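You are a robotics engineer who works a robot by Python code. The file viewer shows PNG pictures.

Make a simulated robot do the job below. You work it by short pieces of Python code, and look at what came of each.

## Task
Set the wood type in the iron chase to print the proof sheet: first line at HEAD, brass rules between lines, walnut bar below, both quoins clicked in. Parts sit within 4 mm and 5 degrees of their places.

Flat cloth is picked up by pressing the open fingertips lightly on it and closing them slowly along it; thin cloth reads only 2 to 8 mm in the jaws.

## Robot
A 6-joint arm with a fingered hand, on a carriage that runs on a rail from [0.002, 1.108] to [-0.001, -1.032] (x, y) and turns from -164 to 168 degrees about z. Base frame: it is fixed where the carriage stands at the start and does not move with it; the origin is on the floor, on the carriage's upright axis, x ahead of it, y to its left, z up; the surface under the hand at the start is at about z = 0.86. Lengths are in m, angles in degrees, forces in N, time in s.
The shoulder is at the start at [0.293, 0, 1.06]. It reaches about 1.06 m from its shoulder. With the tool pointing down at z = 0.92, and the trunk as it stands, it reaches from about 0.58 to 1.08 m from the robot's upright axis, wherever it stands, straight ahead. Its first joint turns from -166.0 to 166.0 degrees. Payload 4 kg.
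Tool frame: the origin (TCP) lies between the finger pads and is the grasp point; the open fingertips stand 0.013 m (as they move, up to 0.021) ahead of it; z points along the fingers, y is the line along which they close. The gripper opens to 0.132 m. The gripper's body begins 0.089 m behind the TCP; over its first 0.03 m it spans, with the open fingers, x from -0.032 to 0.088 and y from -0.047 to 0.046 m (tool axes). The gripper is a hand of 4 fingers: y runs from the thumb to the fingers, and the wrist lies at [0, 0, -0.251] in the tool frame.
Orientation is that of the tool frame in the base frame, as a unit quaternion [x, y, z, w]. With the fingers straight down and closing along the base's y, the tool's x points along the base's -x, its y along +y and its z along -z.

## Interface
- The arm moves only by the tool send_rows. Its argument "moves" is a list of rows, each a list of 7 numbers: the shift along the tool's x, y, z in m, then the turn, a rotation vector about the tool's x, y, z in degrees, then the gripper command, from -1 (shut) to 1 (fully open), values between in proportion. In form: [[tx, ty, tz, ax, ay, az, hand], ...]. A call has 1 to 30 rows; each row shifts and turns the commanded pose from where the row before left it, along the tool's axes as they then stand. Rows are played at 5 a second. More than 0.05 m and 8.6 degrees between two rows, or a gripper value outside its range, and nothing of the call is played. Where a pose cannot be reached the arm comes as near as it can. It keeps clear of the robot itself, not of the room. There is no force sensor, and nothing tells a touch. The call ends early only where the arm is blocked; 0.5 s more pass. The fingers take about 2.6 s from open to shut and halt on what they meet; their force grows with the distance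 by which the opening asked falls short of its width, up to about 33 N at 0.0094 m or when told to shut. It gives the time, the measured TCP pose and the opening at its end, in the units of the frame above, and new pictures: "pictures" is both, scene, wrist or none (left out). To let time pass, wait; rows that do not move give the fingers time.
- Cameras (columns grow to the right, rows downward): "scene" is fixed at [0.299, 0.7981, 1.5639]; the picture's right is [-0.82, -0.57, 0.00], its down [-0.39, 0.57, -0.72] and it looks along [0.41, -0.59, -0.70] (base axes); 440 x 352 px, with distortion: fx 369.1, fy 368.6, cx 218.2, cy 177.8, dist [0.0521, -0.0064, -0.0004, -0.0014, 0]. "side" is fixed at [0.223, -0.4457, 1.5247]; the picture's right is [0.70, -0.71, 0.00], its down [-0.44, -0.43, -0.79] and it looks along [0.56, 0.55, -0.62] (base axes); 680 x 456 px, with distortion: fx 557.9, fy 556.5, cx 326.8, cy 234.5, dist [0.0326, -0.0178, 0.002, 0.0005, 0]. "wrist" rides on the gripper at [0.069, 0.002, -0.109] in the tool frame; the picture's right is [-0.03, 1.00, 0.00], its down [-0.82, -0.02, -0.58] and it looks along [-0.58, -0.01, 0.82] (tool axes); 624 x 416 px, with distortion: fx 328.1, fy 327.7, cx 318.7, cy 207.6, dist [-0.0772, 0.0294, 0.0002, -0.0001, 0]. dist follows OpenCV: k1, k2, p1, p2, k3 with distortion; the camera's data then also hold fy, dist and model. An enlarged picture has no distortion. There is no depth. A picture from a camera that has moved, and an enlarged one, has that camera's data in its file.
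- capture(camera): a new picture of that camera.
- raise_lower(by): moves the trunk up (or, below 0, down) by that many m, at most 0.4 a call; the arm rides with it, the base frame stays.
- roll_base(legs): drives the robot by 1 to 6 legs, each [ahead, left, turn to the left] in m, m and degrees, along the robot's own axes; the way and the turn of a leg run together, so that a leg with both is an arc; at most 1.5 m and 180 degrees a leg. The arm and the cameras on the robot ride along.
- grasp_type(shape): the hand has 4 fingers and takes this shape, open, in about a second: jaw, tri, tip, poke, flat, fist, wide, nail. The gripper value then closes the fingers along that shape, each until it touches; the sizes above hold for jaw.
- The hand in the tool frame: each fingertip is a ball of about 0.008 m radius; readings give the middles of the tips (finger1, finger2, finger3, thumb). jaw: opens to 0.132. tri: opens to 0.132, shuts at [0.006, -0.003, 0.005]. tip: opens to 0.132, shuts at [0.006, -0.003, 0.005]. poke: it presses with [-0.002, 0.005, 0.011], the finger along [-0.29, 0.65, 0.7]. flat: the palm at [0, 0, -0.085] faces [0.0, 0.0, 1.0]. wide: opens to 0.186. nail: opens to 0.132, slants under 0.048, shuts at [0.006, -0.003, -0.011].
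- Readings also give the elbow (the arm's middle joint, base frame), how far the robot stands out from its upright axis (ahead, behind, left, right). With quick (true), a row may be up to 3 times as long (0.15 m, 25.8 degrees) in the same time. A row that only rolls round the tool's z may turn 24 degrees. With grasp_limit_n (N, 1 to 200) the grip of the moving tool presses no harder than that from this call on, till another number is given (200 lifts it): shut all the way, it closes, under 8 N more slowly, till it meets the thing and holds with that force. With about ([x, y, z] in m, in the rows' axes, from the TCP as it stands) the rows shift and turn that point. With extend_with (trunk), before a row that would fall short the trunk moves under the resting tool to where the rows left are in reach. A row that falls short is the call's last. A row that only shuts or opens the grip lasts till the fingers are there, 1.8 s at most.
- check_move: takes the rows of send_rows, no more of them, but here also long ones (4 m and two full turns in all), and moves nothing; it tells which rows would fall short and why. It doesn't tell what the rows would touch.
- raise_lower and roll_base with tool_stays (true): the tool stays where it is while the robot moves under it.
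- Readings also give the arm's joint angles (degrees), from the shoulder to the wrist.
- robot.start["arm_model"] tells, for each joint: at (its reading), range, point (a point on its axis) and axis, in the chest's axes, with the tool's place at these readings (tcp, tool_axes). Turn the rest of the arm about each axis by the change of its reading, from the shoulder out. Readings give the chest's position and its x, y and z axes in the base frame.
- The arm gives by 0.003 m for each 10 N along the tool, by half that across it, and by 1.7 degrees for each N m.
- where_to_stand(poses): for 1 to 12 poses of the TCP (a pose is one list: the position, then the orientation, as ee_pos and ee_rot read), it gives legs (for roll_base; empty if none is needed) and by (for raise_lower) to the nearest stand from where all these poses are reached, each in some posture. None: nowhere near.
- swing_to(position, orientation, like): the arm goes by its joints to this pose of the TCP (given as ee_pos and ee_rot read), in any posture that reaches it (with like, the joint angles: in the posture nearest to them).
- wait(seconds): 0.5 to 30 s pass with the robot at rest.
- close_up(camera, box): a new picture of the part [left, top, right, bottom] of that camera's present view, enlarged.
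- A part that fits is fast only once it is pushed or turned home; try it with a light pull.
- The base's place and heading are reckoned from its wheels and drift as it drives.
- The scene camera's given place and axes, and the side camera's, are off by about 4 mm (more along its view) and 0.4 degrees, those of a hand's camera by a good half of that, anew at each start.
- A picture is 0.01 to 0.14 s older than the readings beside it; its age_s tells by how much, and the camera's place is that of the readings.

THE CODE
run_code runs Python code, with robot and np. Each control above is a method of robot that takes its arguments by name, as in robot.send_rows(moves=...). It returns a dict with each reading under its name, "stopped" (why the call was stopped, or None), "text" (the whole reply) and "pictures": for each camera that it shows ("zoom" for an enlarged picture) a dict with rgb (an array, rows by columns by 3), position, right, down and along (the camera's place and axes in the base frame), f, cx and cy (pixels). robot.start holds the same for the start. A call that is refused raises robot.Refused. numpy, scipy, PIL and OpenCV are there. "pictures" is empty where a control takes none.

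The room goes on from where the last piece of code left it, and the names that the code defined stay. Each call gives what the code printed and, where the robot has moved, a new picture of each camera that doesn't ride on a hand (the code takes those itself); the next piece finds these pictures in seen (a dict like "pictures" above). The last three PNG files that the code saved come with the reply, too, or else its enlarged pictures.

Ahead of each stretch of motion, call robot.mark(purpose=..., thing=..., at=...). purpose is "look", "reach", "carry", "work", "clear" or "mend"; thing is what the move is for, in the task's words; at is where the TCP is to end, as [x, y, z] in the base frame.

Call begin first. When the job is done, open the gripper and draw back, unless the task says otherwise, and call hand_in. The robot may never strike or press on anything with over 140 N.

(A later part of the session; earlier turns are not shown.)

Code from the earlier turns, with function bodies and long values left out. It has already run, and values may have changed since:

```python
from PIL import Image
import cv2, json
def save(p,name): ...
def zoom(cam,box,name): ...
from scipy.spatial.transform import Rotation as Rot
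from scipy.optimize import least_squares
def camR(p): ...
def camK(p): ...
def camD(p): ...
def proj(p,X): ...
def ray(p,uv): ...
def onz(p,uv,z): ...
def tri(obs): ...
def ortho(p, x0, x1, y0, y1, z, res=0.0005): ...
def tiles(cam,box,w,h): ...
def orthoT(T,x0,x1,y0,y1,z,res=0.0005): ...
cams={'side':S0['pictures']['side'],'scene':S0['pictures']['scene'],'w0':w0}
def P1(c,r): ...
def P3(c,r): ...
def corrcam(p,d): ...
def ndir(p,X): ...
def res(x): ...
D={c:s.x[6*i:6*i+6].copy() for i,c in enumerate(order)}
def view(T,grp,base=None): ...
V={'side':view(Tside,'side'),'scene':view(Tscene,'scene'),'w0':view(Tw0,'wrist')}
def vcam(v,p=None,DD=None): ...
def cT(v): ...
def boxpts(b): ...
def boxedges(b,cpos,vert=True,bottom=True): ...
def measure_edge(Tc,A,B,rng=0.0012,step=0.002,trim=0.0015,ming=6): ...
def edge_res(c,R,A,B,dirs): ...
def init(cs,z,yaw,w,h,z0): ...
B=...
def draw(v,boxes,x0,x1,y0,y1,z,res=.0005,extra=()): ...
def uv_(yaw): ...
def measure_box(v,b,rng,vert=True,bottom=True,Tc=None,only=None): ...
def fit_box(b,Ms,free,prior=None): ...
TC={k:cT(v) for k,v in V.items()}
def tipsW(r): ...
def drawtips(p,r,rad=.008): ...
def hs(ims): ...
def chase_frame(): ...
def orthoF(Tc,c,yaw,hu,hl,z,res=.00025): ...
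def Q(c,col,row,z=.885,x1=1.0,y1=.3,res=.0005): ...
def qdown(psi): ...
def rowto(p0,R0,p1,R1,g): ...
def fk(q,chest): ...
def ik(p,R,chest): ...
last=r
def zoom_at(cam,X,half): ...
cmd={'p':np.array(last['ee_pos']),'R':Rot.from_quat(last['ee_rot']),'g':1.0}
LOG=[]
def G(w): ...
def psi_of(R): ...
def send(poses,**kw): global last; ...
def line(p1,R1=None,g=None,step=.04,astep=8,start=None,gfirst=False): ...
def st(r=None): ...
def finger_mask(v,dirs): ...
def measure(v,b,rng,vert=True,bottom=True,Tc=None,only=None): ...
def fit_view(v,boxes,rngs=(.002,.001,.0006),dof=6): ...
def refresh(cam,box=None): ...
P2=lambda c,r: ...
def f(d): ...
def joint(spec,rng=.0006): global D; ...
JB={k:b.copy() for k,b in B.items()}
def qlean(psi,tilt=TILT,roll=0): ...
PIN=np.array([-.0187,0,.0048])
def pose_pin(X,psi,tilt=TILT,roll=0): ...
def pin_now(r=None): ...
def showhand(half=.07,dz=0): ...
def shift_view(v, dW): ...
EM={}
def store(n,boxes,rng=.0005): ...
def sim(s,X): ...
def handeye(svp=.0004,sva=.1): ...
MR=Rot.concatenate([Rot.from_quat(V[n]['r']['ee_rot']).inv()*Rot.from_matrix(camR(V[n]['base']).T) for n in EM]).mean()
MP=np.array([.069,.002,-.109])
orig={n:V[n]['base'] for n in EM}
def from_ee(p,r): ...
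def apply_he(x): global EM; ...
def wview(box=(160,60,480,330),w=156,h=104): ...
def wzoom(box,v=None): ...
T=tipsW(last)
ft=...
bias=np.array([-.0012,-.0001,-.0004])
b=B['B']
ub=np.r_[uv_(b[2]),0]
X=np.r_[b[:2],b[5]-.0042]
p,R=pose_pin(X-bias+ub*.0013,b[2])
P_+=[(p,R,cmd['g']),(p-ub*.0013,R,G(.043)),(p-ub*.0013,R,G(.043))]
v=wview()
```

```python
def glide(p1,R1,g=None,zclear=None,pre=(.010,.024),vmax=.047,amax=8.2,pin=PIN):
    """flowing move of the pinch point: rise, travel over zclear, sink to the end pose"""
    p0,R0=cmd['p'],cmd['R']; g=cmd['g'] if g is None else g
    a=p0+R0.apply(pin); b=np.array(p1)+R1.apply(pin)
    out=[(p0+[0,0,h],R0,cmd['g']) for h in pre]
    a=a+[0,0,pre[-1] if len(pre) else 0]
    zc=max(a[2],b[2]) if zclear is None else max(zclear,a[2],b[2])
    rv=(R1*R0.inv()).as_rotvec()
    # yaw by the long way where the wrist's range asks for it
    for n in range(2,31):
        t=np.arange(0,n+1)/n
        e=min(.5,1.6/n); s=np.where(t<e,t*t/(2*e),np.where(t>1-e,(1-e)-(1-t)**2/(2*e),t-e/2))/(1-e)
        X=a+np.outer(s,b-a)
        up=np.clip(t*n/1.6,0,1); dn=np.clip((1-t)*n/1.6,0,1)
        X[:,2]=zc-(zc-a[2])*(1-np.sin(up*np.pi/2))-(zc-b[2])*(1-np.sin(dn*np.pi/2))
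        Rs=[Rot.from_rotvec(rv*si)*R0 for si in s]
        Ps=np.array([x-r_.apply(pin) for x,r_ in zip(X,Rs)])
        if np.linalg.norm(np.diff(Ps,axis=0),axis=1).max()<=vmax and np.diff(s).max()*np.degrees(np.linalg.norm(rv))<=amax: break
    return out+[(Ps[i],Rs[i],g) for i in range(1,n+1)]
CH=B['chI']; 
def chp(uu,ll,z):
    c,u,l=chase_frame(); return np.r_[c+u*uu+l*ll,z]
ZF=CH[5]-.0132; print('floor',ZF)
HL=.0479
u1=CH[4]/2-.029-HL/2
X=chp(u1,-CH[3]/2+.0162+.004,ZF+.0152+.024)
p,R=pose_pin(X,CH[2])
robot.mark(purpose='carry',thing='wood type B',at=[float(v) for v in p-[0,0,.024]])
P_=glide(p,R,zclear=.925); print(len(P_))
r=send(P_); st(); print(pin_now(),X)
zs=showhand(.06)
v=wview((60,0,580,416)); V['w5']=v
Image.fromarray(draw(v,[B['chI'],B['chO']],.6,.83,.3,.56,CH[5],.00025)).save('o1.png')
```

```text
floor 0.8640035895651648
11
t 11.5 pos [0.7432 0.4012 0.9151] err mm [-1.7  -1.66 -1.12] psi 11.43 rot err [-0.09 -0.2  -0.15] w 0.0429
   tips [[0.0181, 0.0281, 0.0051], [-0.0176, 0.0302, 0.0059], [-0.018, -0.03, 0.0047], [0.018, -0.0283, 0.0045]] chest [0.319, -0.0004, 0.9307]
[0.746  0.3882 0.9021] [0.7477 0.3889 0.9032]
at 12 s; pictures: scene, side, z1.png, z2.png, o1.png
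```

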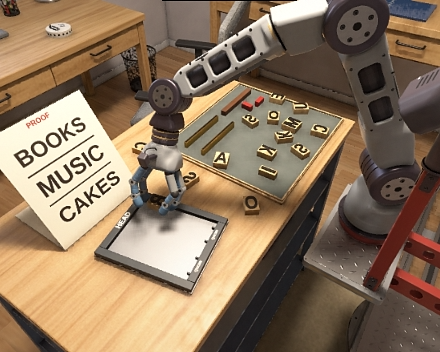

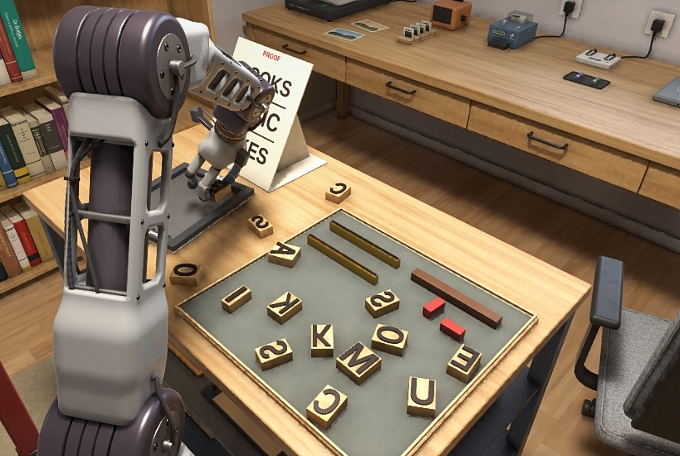

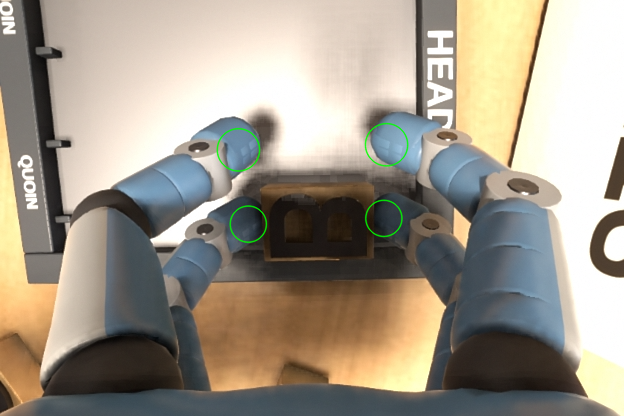

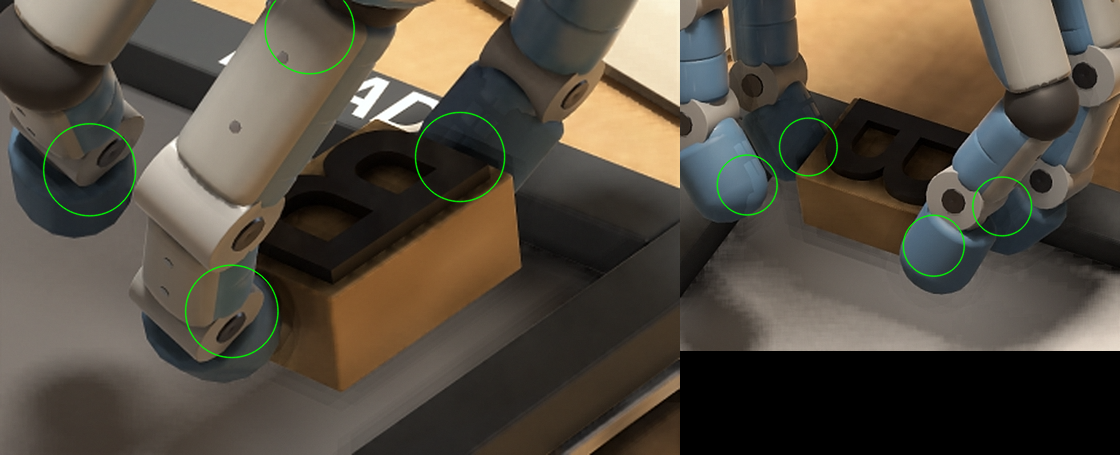

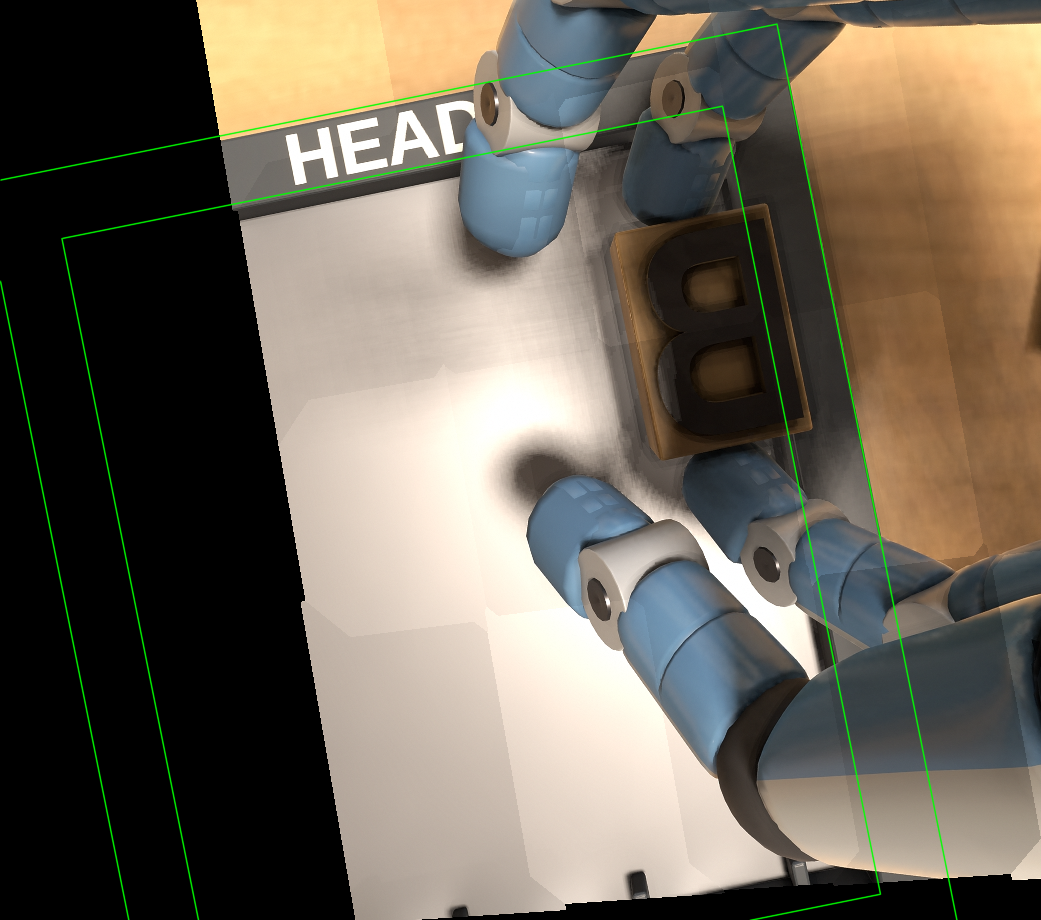

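```python
def pts6(x,dims):
    w,h,t=dims
    loc=np.array([[su*h/2,sl*w/2,z] for z in (0,-t) for su,sl in [(1,1),(-1,1),(-1,-1),(1,-1)]])
    return x[:3]+(Rot.from_euler('z',x[3],degrees=True)*Rot.from_euler('xy',x[4:6],degrees=True)).apply(loc)
def edges6(P,cpos):
    E=[(i,(i+1)%4) for i in range(4)]; up=P[0]-P[4]; vis=[]
    for i in range(4):
        n=np.cross(P[(i+1)%4]-P[i],up); n/=np.linalg.norm(n); dv=cpos-P[i]; vis.append(n@dv/np.linalg.norm(dv)>0.15)
    for i in range(4):
        if vis[i]: E.append((4+i,4+(i+1)%4))
        if vis[i] or vis[i-1]: E.append((i,4+i))
    return E
def fview(cam,X,half=.06):
    p=corrcam(cams[cam],D[cam]); uv=proj(p,np.array(X)); H,W=p['rgb'].shape[:2]
    hw=max(W/12,half*p['f']/((np.array(X)-p['position'])@p['along'])); hh=hw*H/W
    x=np.clip(uv[0],hw,W-hw); y=np.clip(uv[1],hh,H-hh)
    v=view([robot.close_up(camera=cam,box=[int(x-hw),int(y-hh),int(x+hw),int(y+hh)])['pictures']['zoom']],cam); v['r']=last; return v
def fit6(x0,dims,views,rngs=(.0025,.0012,.0006),sp=(.003,.003,.003,3,3,3),quiet=False):
    x=np.array(x0,float); x0=x.copy()
    cs=[(vcam(v),camR(vcam(v)),cT(v)) for v in views]
    for rng in rngs:
        P=pts6(x,dims); M=[]
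        for v,(c,R,Tc) in zip(views,cs):
            for i,j in edges6(P,c['position']):
                d=measure_edge(Tc,P[i],P[j],rng,step=.0015,ming=2.5)
                d=d[finger_mask(v,d)] if len(d) else d
                if len(d): M.append((c,R,i,j,d,v['grp']))
        sc=max(.00012,rng/5)
        def f(x):
            P=pts6(x,dims)
            return np.concatenate([edge_res(c,R,P[i],P[j],d)/sc*(1 if g=='wrist' else .6) for c,R,i,j,d,g in M]+[(x-x0)/np.array(sp)])
        x=least_squares(f,x,loss='cauchy',x_scale=np.array([.001]*3+[1]*3)).x
    P=pts6(x,dims)
    if not quiet:
        for g in ('wrist','side','scene'):
            e=[edge_res(c,R,P[i],P[j],d) for c,R,i,j,d,gg in M if gg==g]
            if e: e=np.concatenate(e); print('   ',g,len(e),'med mm',round(np.median(np.abs(e))*1e3,2),end='')
        print()
    return x
def draw6(p,Ps,gamma=.7):
    im=(255*(p['rgb']/255.)**gamma).astype(np.uint8).copy()
    for P in Ps:
        uv=proj(p,P)
        for i,j in edges6(P,p['position']): cv2.line(im,tuple(int(a*16) for a in uv[i]),tuple(int(a*16) for a in uv[j]),(0,255,0),1,cv2.LINE_AA,4)
    return im
def tochase(X):
    c,u,l=chase_frame(); return np.array([(X[:2]-c)@u,(X[:2]-c)@l,X[2]-ZF])
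print(fit_view(V['w5'],[B['chI'],B['chO']],(.0015,.0008,.0005)),V['w5']['d']*[1e3,1e3,1e3,57.3,57.3,57.3])
dims=(B['B'][3],HL,.0195)
x0=np.r_[pin_now()+[0,0,.0045],CH[2],0,0]
vs=[V['w5'],fview('side',x0[:3]),fview('scene',x0[:3])]
xw=fit6(x0,dims,vs[:1]); print('wrist',tochase(xw)*1e3,xw[3:])
xf=fit6(xw,dims,vs[1:]); print('fixed',tochase(xf)*1e3,xf[3:])
xa=fit6(xw,dims,vs); print('all',tochase(xa)*1e3,xa[3:], 'pin',tochase(pin_now())*1e3)
wz=wzoom((210,140,430,300),V['w5'])
Image.fromarray(hs([draw6(p,[pts6(xa,dims)]) for p in (wz,cT(vs[1])[0],cT(vs[2])[0])])).save('z1.png')
```

```text
(np.float64(0.02720322105469683), 122) [-1.6694 -2.0514 -8.0484  0.0365  0.1904 -0.1188]
    wrist 68 med mm 0.02
wrist [ 43.9189 -62.8008  49.9183] [11.7523  1.279  -1.2256]
    side 22 med mm 0.36    scene 60 med mm 0.15
fixed [ 40.3794 -60.9011  50.6182] [16.9128  6.0923 -6.676 ]
    wrist 69 med mm 0.1    side 36 med mm 0.11    scene 61 med mm 0.09
all [ 44.5893 -63.0332  46.3894] [11.7376  0.6786  0.4514] pin [ 45.6887 -64.3364  38.1066]
at 12 s; pictures: z1.png
```

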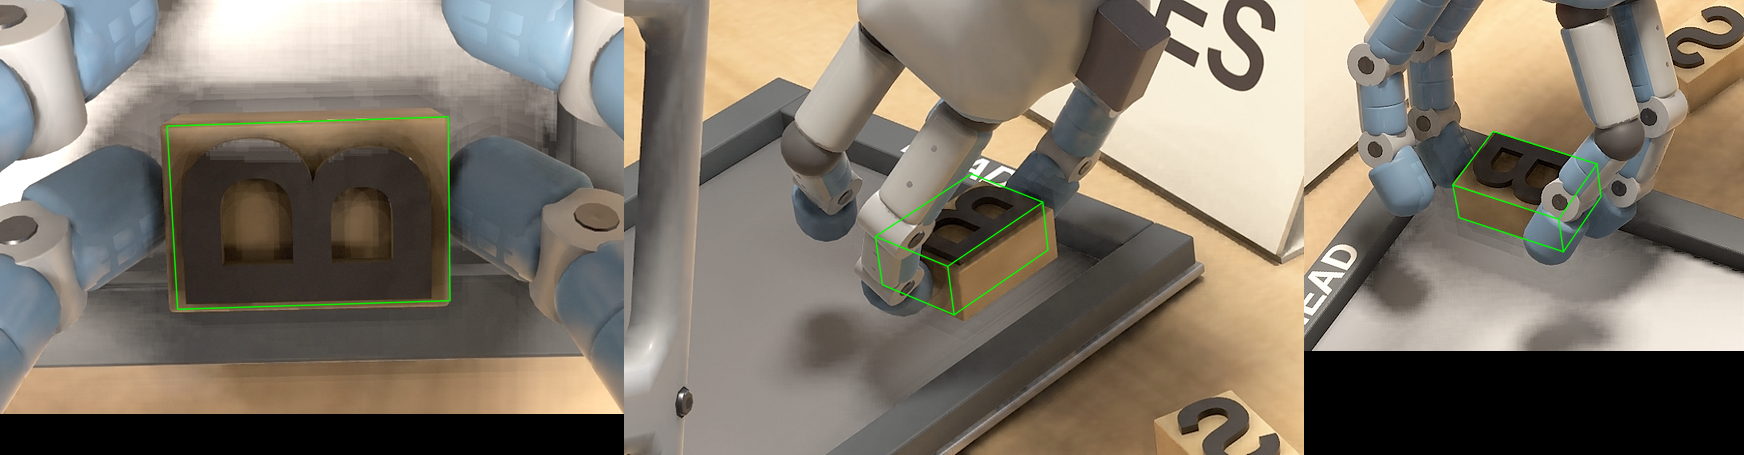

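```python
def rob(e): return np.sign(e)*np.sqrt(np.log1p(e*e))
def fit6(x0,dims,views,rngs=(.002,.001,.0005),sp=(.001,.001,.001,1,1,1),quiet=False):
    x=np.array(x0,float); x0=x.copy()
    cs=[(vcam(v),camR(vcam(v)),cT(v)) for v in views]
    for rng in rngs:
        P=pts6(x,dims); M=[]
        for v,(c,R,Tc) in zip(views,cs):
            for i,j in edges6(P,c['position']):
                d=measure_edge(Tc,P[i],P[j],rng,step=.0015,ming=2.)
                d=d[finger_mask(v,d)] if len(d) else d
                if len(d): M.append((c,R,i,j,d,v['grp']))
        sc=max(.00015,rng/4)
        def f(x):
            P=pts6(x,dims)
            return np.concatenate([rob(edge_res(c,R,P[i],P[j],d)/sc*(1 if g=='wrist' else .6))*.7 for c,R,i,j,d,g in M]+[(x-x0)/np.array(sp)])
        x=least_squares(f,x,x_scale=np.array([.001]*3+[1]*3)).x
    P=pts6(x,dims)
    if not quiet:
        for g in ('wrist','side','scene'):
            e=[edge_res(c,R,P[i],P[j],d) for c,R,i,j,d,gg in M if gg==g]
            if e: e=np.concatenate(e); print('   ',g,len(e),'med mm',round(np.median(np.abs(e))*1e3,2),end='')
        print()
    return x
V['w5']['d']=np.zeros(6)
def drawsegs(p,segs,gamma=.6):
    im=(255*(p['rgb']/255.)**gamma).astype(np.uint8).copy()
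    for a,b in segs:
        X=a+np.outer(np.linspace(0,1,30),b-a); X=X[(X-p['position'])@p['along']>.02]
        if len(X)<2: continue
        uv=proj(p,X)
        for i in range(0,len(uv)-1,2):
            if np.abs(uv[i:i+2]).max()<3000: cv2.line(im,tuple(int(a*16) for a in uv[i]),tuple(int(a*16) for a in uv[i+1]),(0,255,0),1,cv2.LINE_AA,4)
    return im
def chsegs():
    S=[]
    for k in ('chI','chO'):
        b=B[k].copy(); b[6]=ZF; P=boxpts(b)
        S+=[(P[i],P[(i+1)%4]) for i in range(4)]
        if k=='chI': S+=[(P[4+i],P[4+(i+1)%4]) for i in range(4)]
    return S
zz=[wzoom(b) for b in ((370,0,520,100),(0,0,150,100),(0,200,150,300),(240,220,390,320))]
Image.fromarray(np.vstack([hs([drawsegs(z,chsegs()) for z in zz[:2]]),hs([drawsegs(z,chsegs()) for z in zz[2:]])])).save('z1.png')
xf=fit6(x0,dims,vs[1:]); print('fixed',tochase(xf)*1e3,xf[3:])
xw=fit6(x0,dims,vs[:1],sp=(.002,.002,.001,1,1,1)); print('wrist',tochase(xw)*1e3,xw[3:])
wz=wzoom((210,140,430,300),V['w5'])
Image.fromarray(hs([draw6(wz,[pts6(xw,dims)])]+[draw6(p,[pts6(xf,dims)]) for p in (cT(vs[1])[0],cT(vs[2])[0])])).save('z2.png')
```

```text
side 80 med mm 0.08    scene 64 med mm 0.09
fixed [ 46.7108 -65.2041  43.2739] [11.5935  0.2928  0.3959]
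    wrist 69 med mm 0.05
wrist [ 45.93   -65.8306  42.134 ] [11.7143  0.8504 -0.5267]
at 12 s; pictures: z1.png, z2.png
```

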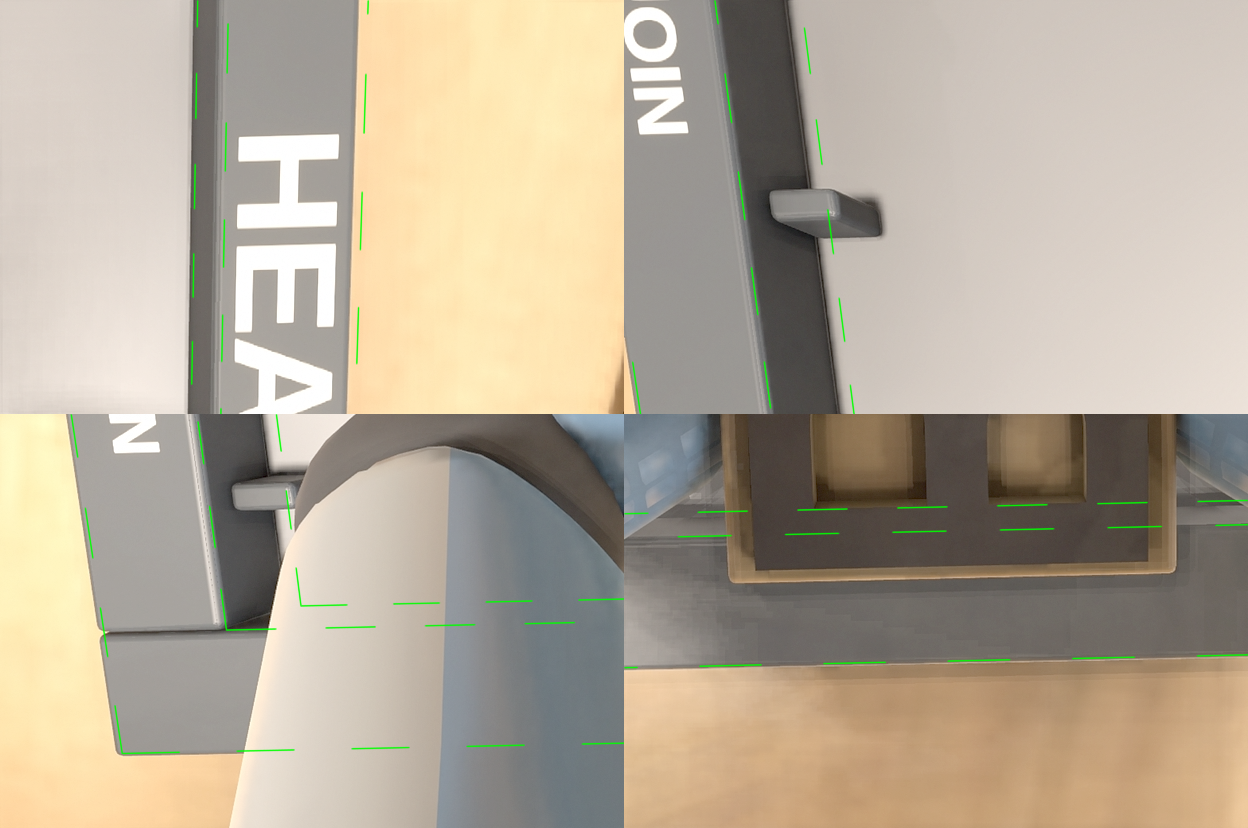

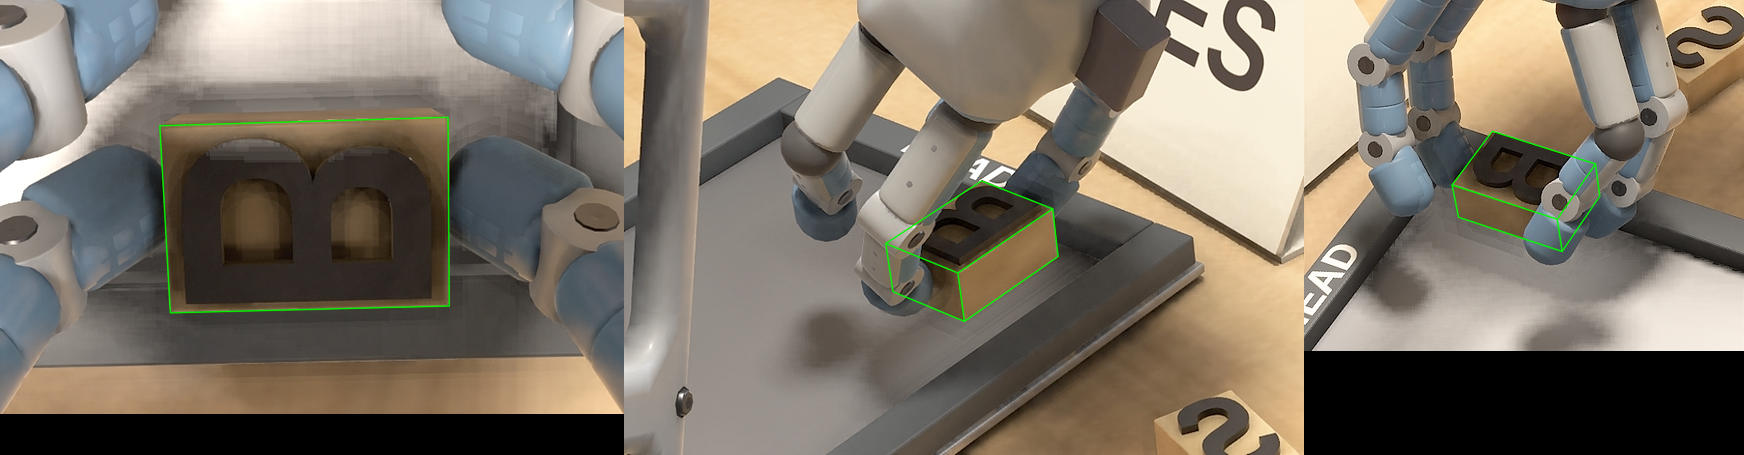

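```python
ZF=CH[5]-.012
c,u,l=chase_frame(); U3=np.r_[u,0]; L3=np.r_[l,0]; Z3=np.array([0,0,1.])
def rel(steps,g=None,dpsi=0,about=None):
    """steps: cumulative offsets (u,l,z) in mm from the present commanded pose"""
    out=[]; a=cmd['p']+cmd['R'].apply(PIN) if about is None else about
    for i,s_ in enumerate(steps):
        Rz=Rot.from_euler('z',dpsi*min(1,(i+1)/max(1,min(3,len(steps)))),degrees=True)
        gg=s_[3] if len(s_)>3 else (cmd['g'] if g is None else g)
        out.append((a+Rz.apply(cmd['p']-a)+(U3*s_[0]+L3*s_[1]+Z3*s_[2])*1e-3,Rz*cmd['R'],gg))
    return out
print(tochase(xf)*1e3)
r=send(rel([(0,0,-8),(0,0,-15),(0,-.5,-19.5),(0,-1.4,-21.5),(0,-2.2,-22.3)],dpsi=-.25)); st()
x1=xf.copy(); x1[:3]+=L3*-.0022+Z3*-.0223; x1[3]-=.25
vs=[wview((60,0,580,416)),fview('side',x1[:3]),fview('scene',x1[:3])]; V['w6']=vs[0]
xf2=fit6(x1,dims,vs[1:],rngs=(.0012,.0006)); print('fixed',tochase(xf2)*1e3,xf2[3:])
xw=fit6(x1,dims,vs[:1],sp=(.002,.002,.001,1,1,1)); print('wrist',tochase(xw)*1e3,xw[3:],'pin',tochase(pin_now())*1e3)
wz=wzoom((210,160,430,320))
Image.fromarray(hs([drawsegs(wz,chsegs())]+[draw6(p,[pts6(xf2,dims)]) for p in (cT(vs[1])[0],cT(vs[2])[0])])).save('z2.png')
```

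```text
[ 46.7108 -65.2041  42.0739]
t 13.1 pos [0.7438 0.4015 0.8938] err mm [-1.59  0.78 -0.12] psi 11.22 rot err [-0.2   0.1  -0.26] w 0.0428
   tips [[0.0181, 0.0281, 0.0051], [-0.0176, 0.0302, 0.0059], [-0.018, -0.03, 0.0047], [0.018, -0.0283, 0.0045]] chest [0.3189, -0.0004, 0.9307]
    side 40 med mm 0.3    scene 61 med mm 0.07
fixed [ 47.0492 -66.7288  20.0053] [11.1179 -0.8106  0.8196]
    wrist 70 med mm 0.03
wrist [ 46.2835 -65.5401  20.1192] [11.4134  0.3277 -0.2493] pin [ 46.3229 -64.0921  15.5373]
at 13 s; pictures: scene, side, z2.png
```

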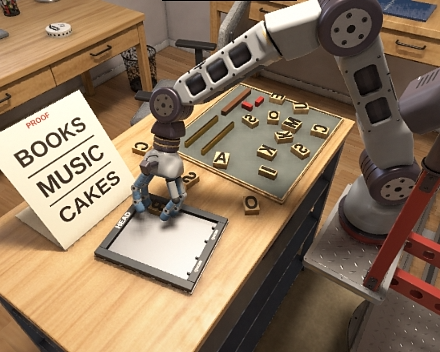

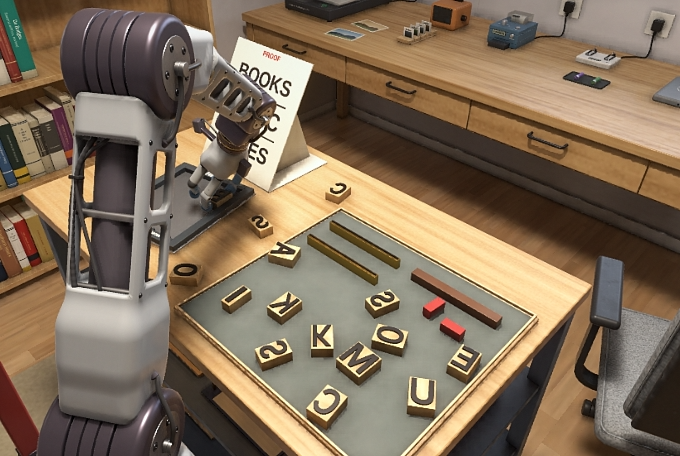

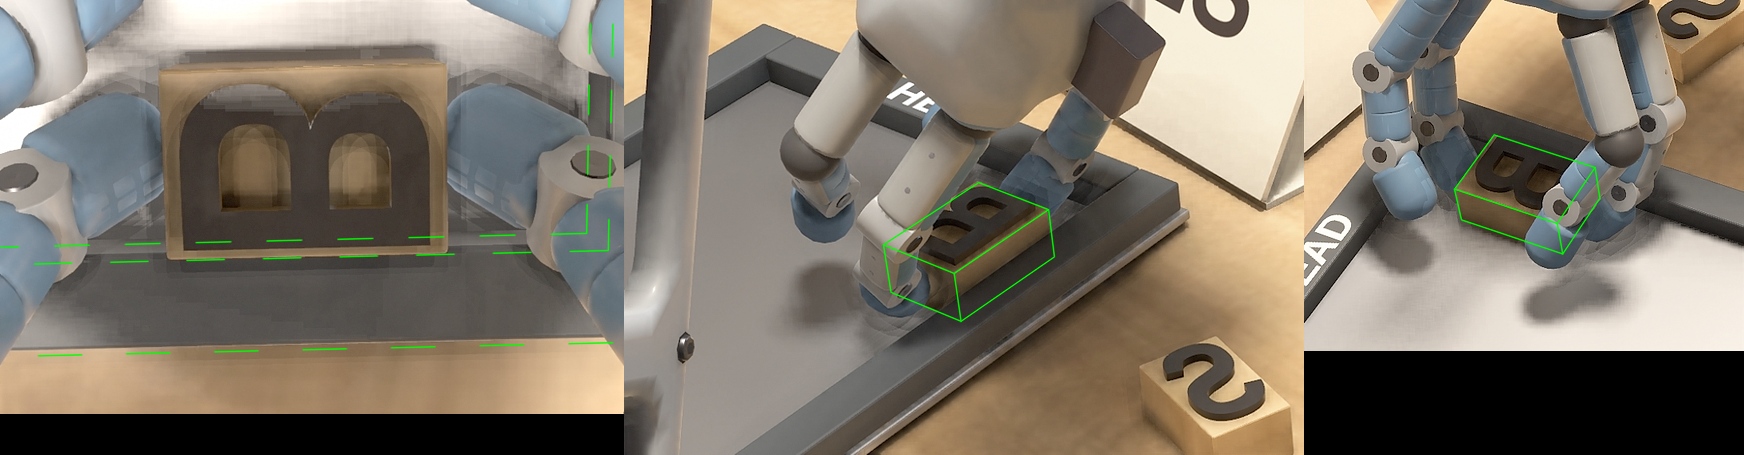

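```python
PIN=np.array([-.018,0,.005])
def biases():
    E=np.array([np.array(r['ee_pos'])-c['p'] for c,r in LOG]); A=np.array([(Rot.from_quat(r['ee_rot'])*c['R'].inv()).as_rotvec() for c,r in LOG])
    return np.median(E[-12:],0)*.5+E[-12:].mean(0)*.5, np.median(A[-12:],0)
def est():
    bp,br=biases(); p=(cmd['p']+bp)*.75+.25*np.array(last['ee_pos'])
    R=Rot.concatenate([Rot.from_rotvec(br)*cmd['R'],Rot.from_quat(last['ee_rot'])]).mean([.7,.3])
    return {'ee_pos':p,'ee_rot':R.as_quat(),'fingertips':last['fingertips']}
def from_est(p,e):
    q=dict(p); R=Rot.from_quat(e['ee_rot']); q['position']=e['ee_pos']+R.apply(MP)
    q['right'],q['down'],q['along']=Rot.concatenate([R*MR,Rot.from_matrix(camR(p).T)]).mean([.75,.25]).as_matrix().T
    return q
def wview(box=(160,60,480,330),w=156,h=104):
    e=est(); v=view([from_est(t,e) for t in tiles('wrist',list(box),w,h)],'wrist'); v['r']=e; v['d']=np.zeros(6); return v
def wzoom(box,v=None):
    z=robot.close_up(camera='wrist',box=list(box))['pictures']['zoom']
    return corrcam(from_est(z,est()),D['wrist']+(v['d'] if v else 0))
def pin_est(v=None):
    e=est(); p=e['ee_pos']+Rot.from_quat(e['ee_rot']).apply(PIN)
    if v is not None: p=p+camR(v['base']).T@v['d'][:3]
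    return p
def pick_pose(k,flip=False,depth=.002):
    b=B[k]; psi=b[2]+(180 if flip else 0); lt=np.r_[uv_(psi+90),0]
    return np.r_[b[:2],b[5]-depth]-lt*.002,psi
NAME={'bar':'walnut bar','r1':'first brass rule','r2':'second brass rule','q1':'quoin','q2':'quoin'}
def name(k): return NAME.get(k,'wood type '+k[0])
def fl(p): return [round(float(v),4) for v in p]
def relocate(k,names=('side','scene')):
    b=B[k]; vs=[fview(n,np.r_[b[:2],b[5]],max(.05,b[3]*.65)) for n in names]
    x=fit6(np.r_[b[:2],b[5],b[2],0,0],(b[3],b[4],b[5]-b[6]),vs,rngs=(.0015,.0007),sp=(.002,.002,.0002,2,.1,.1))
    return x,vs
def release(k,nudge=(0,0,0),w=.054,dpsi=0):
    n=list(nudge)
    if np.any(n) or dpsi:
        robot.mark(purpose='carry',thing=name(k),at=fl(cmd['p']+(U3*n[0]+L3*n[1]+Z3*n[2])*1e-3))
        send(rel([n],dpsi=dpsi))
    robot.mark(purpose='clear',thing=name(k),at=fl(cmd['p']+[0,0,.024]))
    g=G(w); send(rel([(0,0,0,g),(0,0,0,g),(0,0,10,g),(0,0,24,g)]))
def goto_pick(k,flip=False,hover=.024,w=None,depth=.002):
    X,psi=pick_pose(k,flip,depth); bp,br=biases()
    p,R=pose_pin(X+[0,0,hover]-bp,psi); R=Rot.from_rotvec(-br)*R
    robot.mark(purpose='reach',thing=name(k),at=fl(p-[0,0,hover]))
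    P_=glide(p,R,g=None if w is None else G(w),zclear=.925,pre=())
    send(P_); st()
def look_pick(k,flip=False,depth=.002):
    b=B[k]; v=wview((190,110,450,300)); dims=(b[3],b[4],b[5]-b[6])
    x=fit6(np.r_[b[:2],b[5],b[2],0,0],dims,[v],rngs=(.0018,.001,.0005),sp=(.002,.002,.0007,2,.2,.2))
    print('seen minus model mm',np.round((x[:3]-np.r_[b[:2],b[5]])*1e3,2),'yaw',round(x[3]-b[2],2))
    Image.fromarray(draw6(wzoom((160,80,480,300)),[pts6(x,dims)])).save('z1.png')
    return x
release('B',(0,-.9,-.2))
goto_pick('O1')
xp=look_pick('O1')
placed={}
def measure_placed(k,x0,names=('side','scene'),show=True,views=None):
    b=B[k]; dims=(b[3],b[4],b[5]-b[6]); x0=np.array(x0,float); x0[2]=ZF+dims[2]; x0[4:]=0
    vs=views or [fview(n,x0[:3]) for n in names]
    x=fit6(x0,dims,vs,rngs=(.0012,.0006),sp=(.002,.002,.0003,1,.1,.1)); placed[k]=x
    t=tochase(x)*1e3; print(k,'placed u,l,z',np.round(t,2),'yaw',round((x[3]-CH[2]+90)%180-90,2),'left face',round(t[1]+dims[0]*500,2))
    if show: Image.fromarray(hs([draw6(cT(v)[0],[pts6(x,dims)]) for v in vs])).save('z2.png')
    return x
measure_placed('B',xf2)
```

```text
t 18.4 pos [ 0.708  -0.1028  0.9224] err mm [-2.11  0.83 -0.7 ] psi -65.87 rot err [ 0.06  0.34 -0.2 ] w 0.0535
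   tips [[0.0188, 0.0347, 0.0048], [-0.018, 0.0334, 0.0045], [-0.0179, -0.035, 0.005], [0.018, -0.0348, 0.0052]] chest [0.319, -0.0004, 0.9307]
    wrist 100 med mm 0.02
seen minus model mm [ 0.33 -0.09  0.  ] yaw -0.02
    side 81 med mm 0.2    scene 167 med mm 0.08
B placed u,l,z [ 47.3  -67.73  20.26] yaw -0.06 left face -51.57
at 18 s; pictures: scene, side, z1.png, z2.png
```

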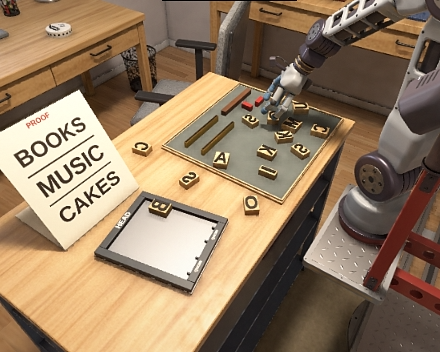

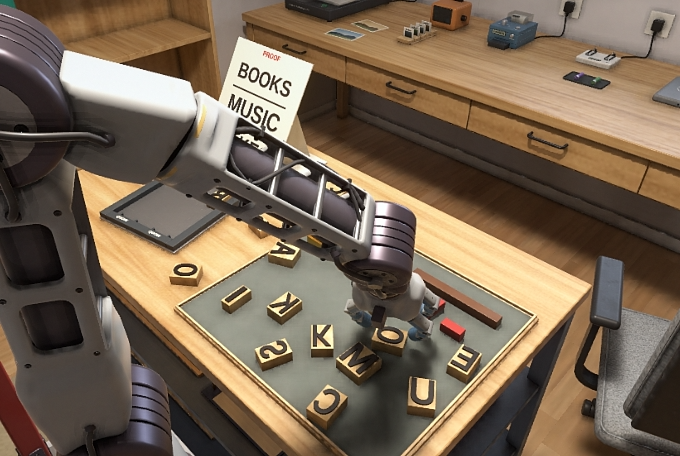

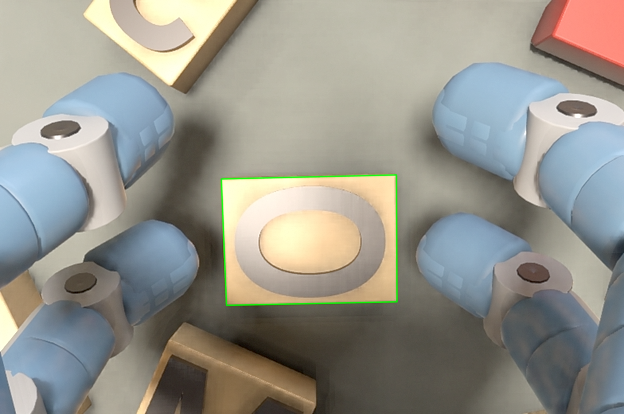

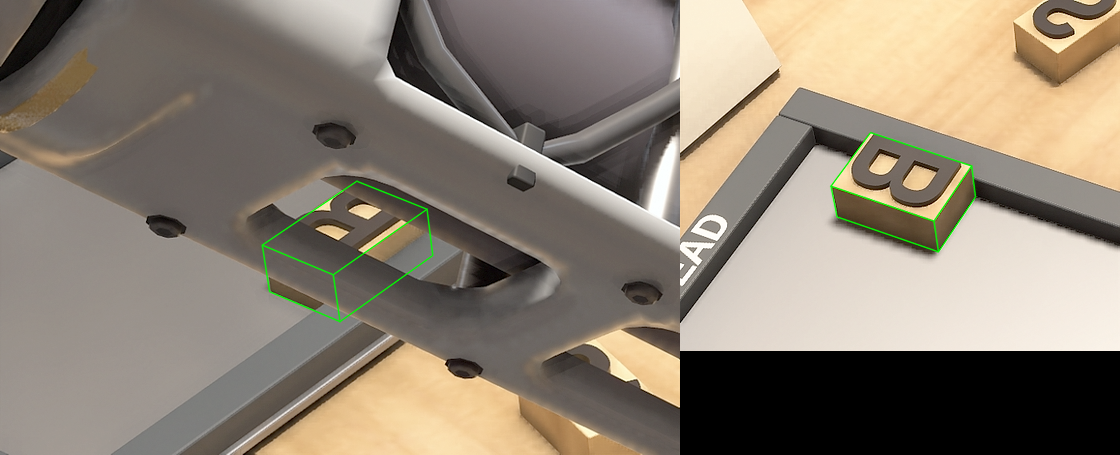

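```python
held={}
def grasp(k,x,flip=False,depth=.002,squeeze=.005,shift=0):
    b=B[k]; psi=x[3]+(180 if flip else 0); lt=np.r_[uv_(psi+90),0]; ut=np.r_[uv_(psi),0]
    X=x[:3]-Z3*depth-lt*.002; X[2]=(x[2]+b[5])/2-depth
    d=X-pin_est(); dpsi=(psi-psi_of(Rot.from_quat(est()['ee_rot']))+180)%360-180
    print('move mm',np.round(d*1e3,2),'dpsi',round(dpsi,2))
    a=cmd['p']+cmd['R'].apply(PIN); R=Rot.from_euler('z',dpsi,degrees=True)*cmd['R']; p=a+d-R.apply(PIN); g=cmd['g']; gc=G(b[4]-squeeze)
    robot.mark(purpose='reach',thing=name(k),at=fl(p))
    s=ut*shift
    send([(p+s-d*Z3*.55,R,g),(p+s-d*Z3*.2,R,g),(p+s,R,g),(p+s,R,g),(p,R,gc),(p,R,gc)]); st()
    t=np.array(last['fingertips']); gap=t[1,1]-t[2,1]-.016; print('pair gap mm',round(gap*1e3,1))
    Re=Rot.from_quat(est()['ee_rot'])
    held.update(k=k,flip=flip,off=Re.inv().apply(x[:3]-pin_est()),dyaw=x[3]-psi_of(Re))
    return gap
def carry(k,uu,ll,hover=.026,zclear=.928):
    b=B[k]; psi=CH[2]+(180 if held['flip'] and k[0] not in 'OI' else 0)
    bp,br=biases(); R=qlean(psi)
    top=chp(uu,ll,ZF+.0198+hover); p=top-R.apply(held['off']+PIN)-bp; R=Rot.from_rotvec(-br)*R
    robot.mark(purpose='carry',thing=name(k),at=fl(p-[0,0,hover]))
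    send(glide(p,R,zclear=zclear)); st()
    return np.r_[top,CH[2],0,0]
def look_held(k,x0,rngs=(.0015,.0008,.0005)):
    b=B[k]; dims=(b[3],b[4],b[5]-b[6])
    vs=[wview((190,130,450,310)),fview('side',x0[:3]),fview('scene',x0[:3])]
    xw=fit6(x0,dims,vs[:1],rngs=rngs,sp=(.002,.002,.001,1,.7,.7)); print('wrist',np.round(tochase(xw)*1e3,2),np.round(xw[3:]-[CH[2],0,0],2))
    xf=fit6(xw,dims,vs[1:],rngs=(.0012,.0006),sp=(.001,.001,.0007,.5,.5,.5)); print('fixed',np.round(tochase(xf)*1e3,2),np.round(xf[3:]-[CH[2],0,0],2))
    wz=wzoom((200,150,440,330))
    Image.fromarray(hs([draw6(wz,[pts6(xw,dims)])]+[draw6(cT(v)[0],[pts6(xf,dims)]) for v in vs[1:]])).save('z1.png')
    return xw,xf
gap=grasp('O1',xp)
assert .041<gap<.049
lface=lambda k: tochase(placed[k])[1]+B[k][3]/2
lt_=lface('B')+.0003+B['O1'][3]/2
x0=carry('O1',u1,lt_+.002)
xw,xf=look_held('O1',x0); print('target',u1*1e3,lt_*1e3)
```

```text
move mm [  0.61  -0.58 -23.96] dpsi -0.04
t 20.7 pos [ 0.7116 -0.1046  0.899 ] err mm [ 0.88 -0.39 -0.14] psi -65.9 rot err [-0.03  0.32 -0.26] w 0.044
   tips [[0.0182, 0.0291, 0.0046], [-0.0175, 0.0309, 0.0049], [-0.0183, -0.0312, 0.0049], [0.0179, -0.0296, 0.0052]] chest [0.319, -0.0004, 0.9307]
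pair gap mm 46.1
t 24.4 pos [0.7409 0.4334 0.9222] err mm [ 0.08  0.39 -0.41] psi 11.42 rot err [ 0.03 -0.3  -0.24] w 0.0429
   tips [[0.0182, 0.0291, 0.0046], [-0.0174, 0.0297, 0.0049], [-0.018, -0.0304, 0.0048], [0.0179, -0.0296, 0.0052]] chest [0.319, -0.0004, 0.9307]
    wrist 74 med mm 0.05
wrist [ 48.97 -31.19  45.78] [-0.08 -0.16 -0.18]
    side 91 med mm 0.26    scene 54 med mm 0.56
fixed [ 48.83 -30.99  45.74] [-0.41 -0.66  0.14]
target 47.5233517013775 -33.58822414464561
at 24 s; pictures: scene, side, z1.png
```

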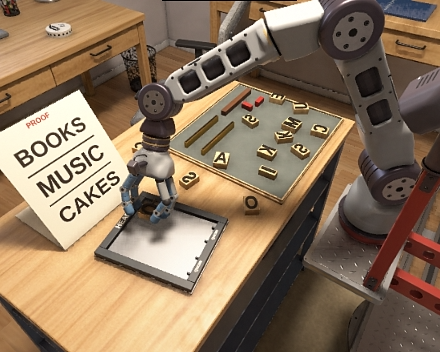

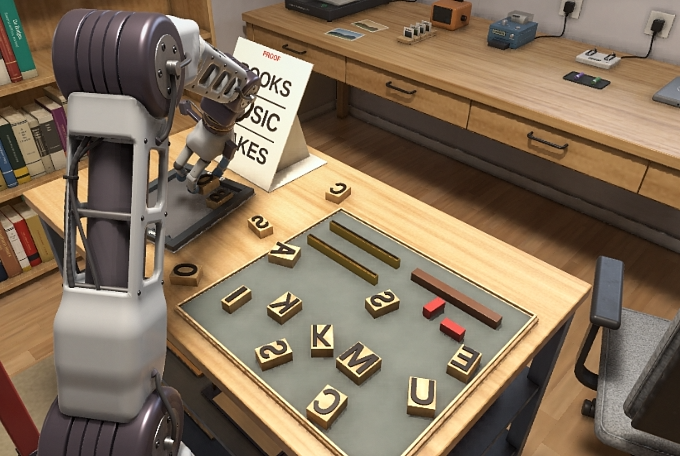

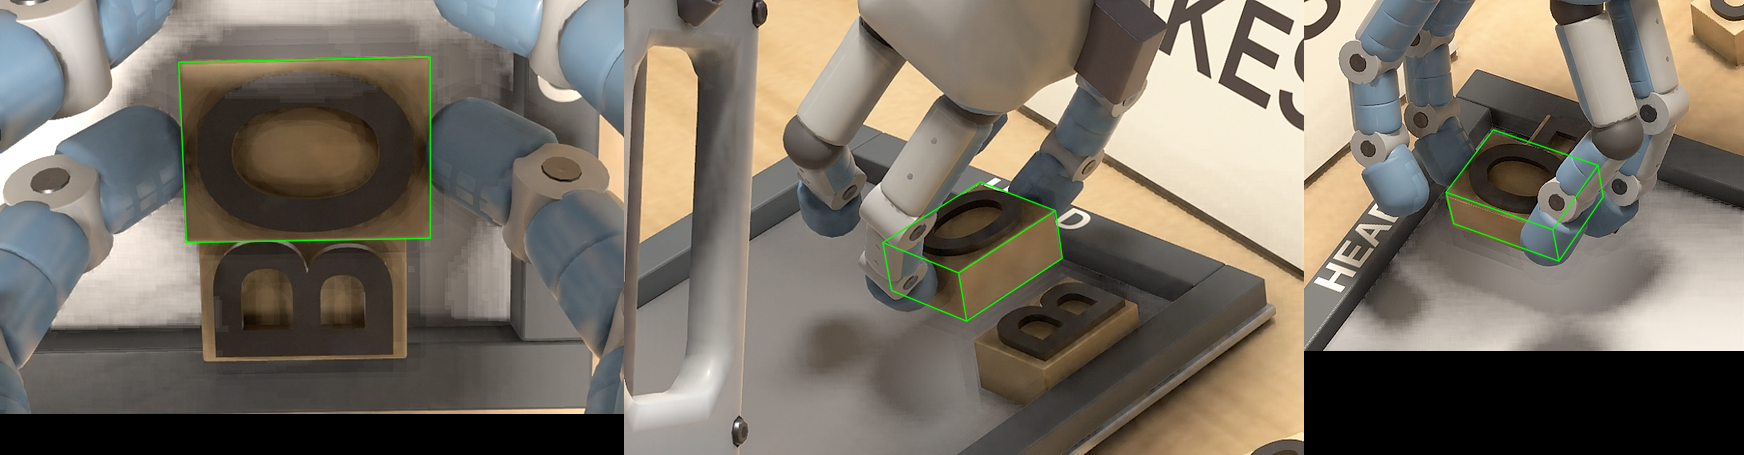

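```python
ZT=20.3
def ref_offset(v,k):
    b=B[k]; dims=(b[3],b[4],b[5]-b[6]); x=fit6(placed[k],dims,[v],rngs=(.0012,.0006),sp=(.002,.002,.0005,.3,.05,.05))
    o=(tochase(x)-tochase(placed[k]))*1e3; print('ref',k,'seen off by',np.round(o,2),round(x[3]-placed[k][3],2)); return o
o=ref_offset(wview((190,200,450,380)),'B')
def lower(x,ut,lt,ztop=ZT):
    t=tochase(x)*1e3; du,dl,dz=ut*1e3-t[0],lt*1e3-t[1],ztop-t[2]; dpsi=-((x[3]-CH[2]+90)%180-90)
    side=dl+1.5 if dl<0 else dl   # keep some room from the neighbour on the way down
    side=min(side,max(0,dl+1.5))
    print('lower',round(du,2),round(dl,2),round(dz,2),round(dpsi,2))
    send(rel([(du,dl+1.8,dz*.33),(du,dl+1.6,dz*.64),(du,dl+1.4,dz*.86),(du,dl+.7,dz*.97),(du,dl,dz)],dpsi=dpsi,about=x[:3])); st()
    y=x.copy(); y[:3]=chp(ut,lt,ZF+ztop*1e-3); y[3]+=dpsi; return y
xm=xw.copy(); xm[:3]-=(U3*o[0]+L3*o[1])*1e-3
y=lower(xm,u1,lt_)
xw,xf=look_held('O1',y,(.001,.0005)); o=ref_offset(wview((190,200,450,400)),'B')
Image.fromarray((255*(wzoom((250,220,390,300))['rgb']/255.)**.6).astype(np.uint8)).save('z2.png')
```

```text
wrist 79 med mm 0.04
ref B seen off by [-0.16 -0.02  0.95] -0.02
lower -1.61 -2.42 -25.48 0.08
t 25.6 pos [0.7378 0.4301 0.8955] err mm [-1.9  -0.22 -1.63] psi 11.24 rot err [-0.14 -0.22 -0.03] w 0.0432
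   tips [[0.0182, 0.0291, 0.0046], [-0.0174, 0.0297, 0.0049], [-0.0181, -0.0295, 0.0048], [0.0179, -0.0296, 0.0052]] chest [0.319, -0.0004, 0.9307]
    wrist 73 med mm 0.05
wrist [ 47.4  -33.79  19.97] [-0.06  0.37 -0.43]
    side 50 med mm 0.24    scene 75 med mm 0.12
fixed [ 47.52 -33.49  19.99] [ 0.28 -0.24  0.02]
    wrist 111 med mm 0.06
ref B seen off by [ 0.42 -0.11  0.66] 0.11
at 26 s; pictures: scene, side, z1.png, z2.png
```

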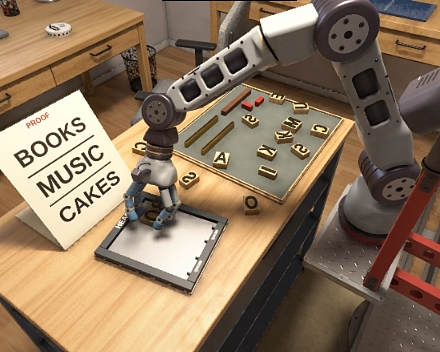

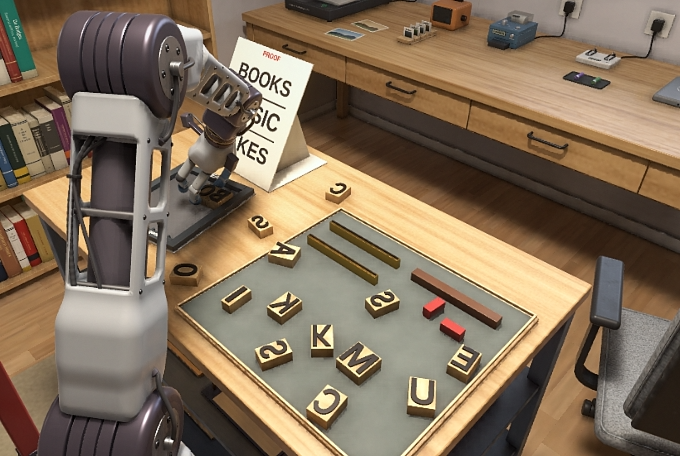

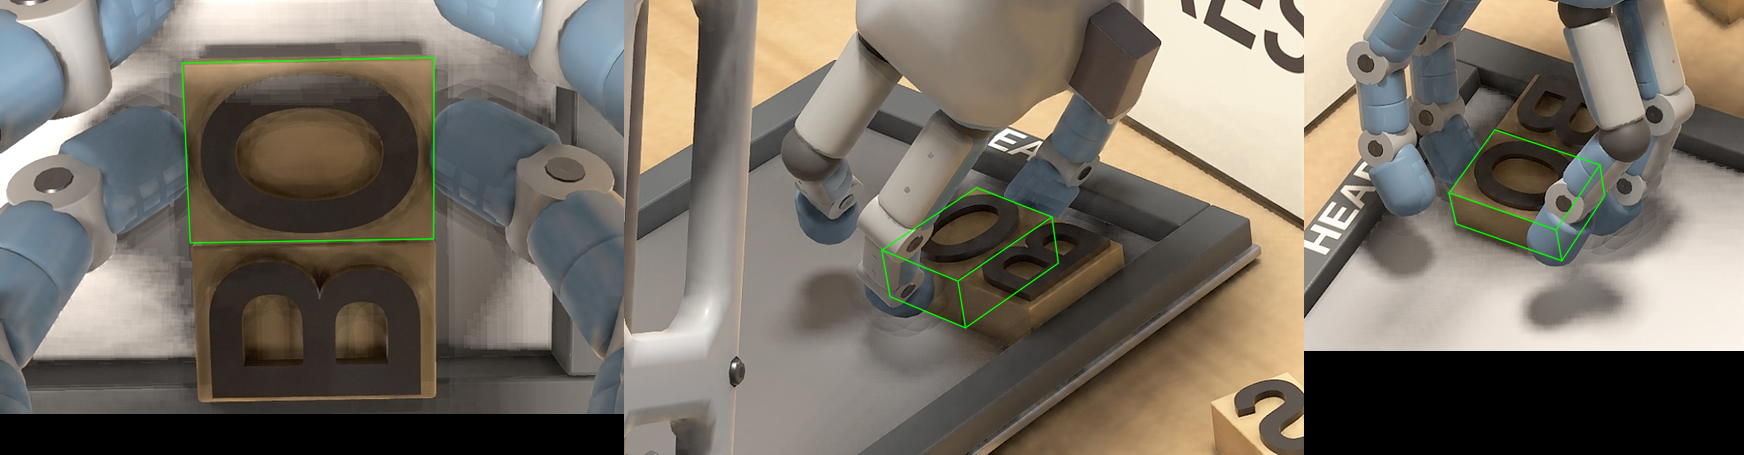

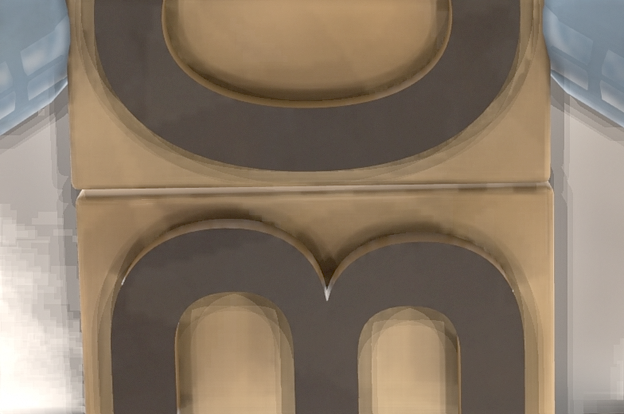

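```python
def fetch(k,prev,uu,gap=.0003,flip=False,depth=.002,w=None,shift=0,room=.002):
    goto_pick(k,flip,w=w,depth=depth); xp=look_pick(k,flip)
    assert np.linalg.norm(xp[:2]-B[k][:2])<.002 and abs(xp[3]-B[k][2])<1.5,'moved'
    Image.open('z1.png').save('z3.png')
    g=grasp(k,xp,flip,depth,shift=shift); assert .041<g<.049,'grip'
    lt_=(lface(prev) if prev else -CH[3]/2+.0002)+gap+B[k][3]/2
    x0=carry(k,uu,lt_+room)
    xw,xf=look_held(k,x0); xm=xw.copy()
    if prev:
        o=ref_offset(wview((190,200,450,400)),prev); xm[:3]-=(U3*o[0]+L3*o[1])*1e-3
    print('target',round(uu*1e3,2),round(lt_*1e3,2))
    return xm,lt_
def setdown(k,prev,xm,uu,lt_):
    y=lower(xm,uu,lt_)
    xw,xf=look_held(k,y,(.001,.0005)); xm=xw.copy()
    if prev:
        o=ref_offset(wview((190,200,450,400)),prev); xm[:3]-=(U3*o[0]+L3*o[1])*1e-3
    xm[2]=ZF+ZT*1e-3; xm[4:]=0; placed[k]=xm
    print(k,'at',np.round(tochase(xm)*1e3,2),'gap',round((tochase(xm)[1]-B[k][3]/2-(lface(prev) if prev else -CH[3]/2))*1e3,2))
    Image.fromarray((255*(wzoom((200,150,440,330))['rgb']/255.)**.6).astype(np.uint8)).save('z2.png')
placed['O1']=np.r_[chp(.0473,-.03362,ZF+.0203),CH[2],0,0]
release('O1')
xm,lt_=fetch('O2','O1',u1,flip=True)
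```

```text
t 30.9 pos [0.5624 0.2374 0.9139] err mm [-1.38 -1.36 -0.09] psi 128.12 rot err [ 0.1   0.05 -0.07] w 0.0539
   tips [[0.0178, 0.0353, 0.005], [-0.0181, 0.0335, 0.0046], [-0.0177, -0.0345, 0.005], [0.0181, -0.0353, 0.0046]] chest [0.319, -0.0004, 0.9306]
    wrist 100 med mm 0.03
seen minus model mm [-0.14 -0.97  1.51] yaw -0.07
move mm [ -0.06  -0.56 -23.42] dpsi -0.06
t 33.1 pos [0.5611 0.2382 0.8896] err mm [-2.61 -0.01 -0.97] psi 127.99 rot err [ 0.03 -0.08 -0.03] w 0.0441
   tips [[0.0179, 0.0278, 0.0057], [-0.0182, 0.0313, 0.0052], [-0.0175, -0.0311, 0.0047], [0.018, -0.0292, 0.0052]] chest [0.319, -0.0004, 0.9307]
pair gap mm 46.4
t 37.2 pos [0.7337 0.467  0.9202] err mm [-0.24 -0.13 -1.32] psi 11.28 rot err [ 0.11 -0.13 -0.04] w 0.0432
   tips [[0.0177, 0.0293, 0.0058], [-0.0178, 0.0305, 0.0051], [-0.0176, -0.0306, 0.0053], [0.018, -0.0292, 0.0052]] chest [0.319, -0.0004, 0.9307]
    wrist 76 med mm 0.07
wrist [48.39  4.77 45.34] [ 0.28 -0.58 -0.35]
    side 75 med mm 0.36    scene 70 med mm 0.07
fixed [48.03  4.94 44.54] [ 0.8  -1.07 -0.81]
    wrist 83 med mm 0.05
ref O1 seen off by [-0.89 -0.46 -1.08] -0.03
target 47.52 1.86
at 37 s; pictures: scene, side, z3.png, z1.png
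```

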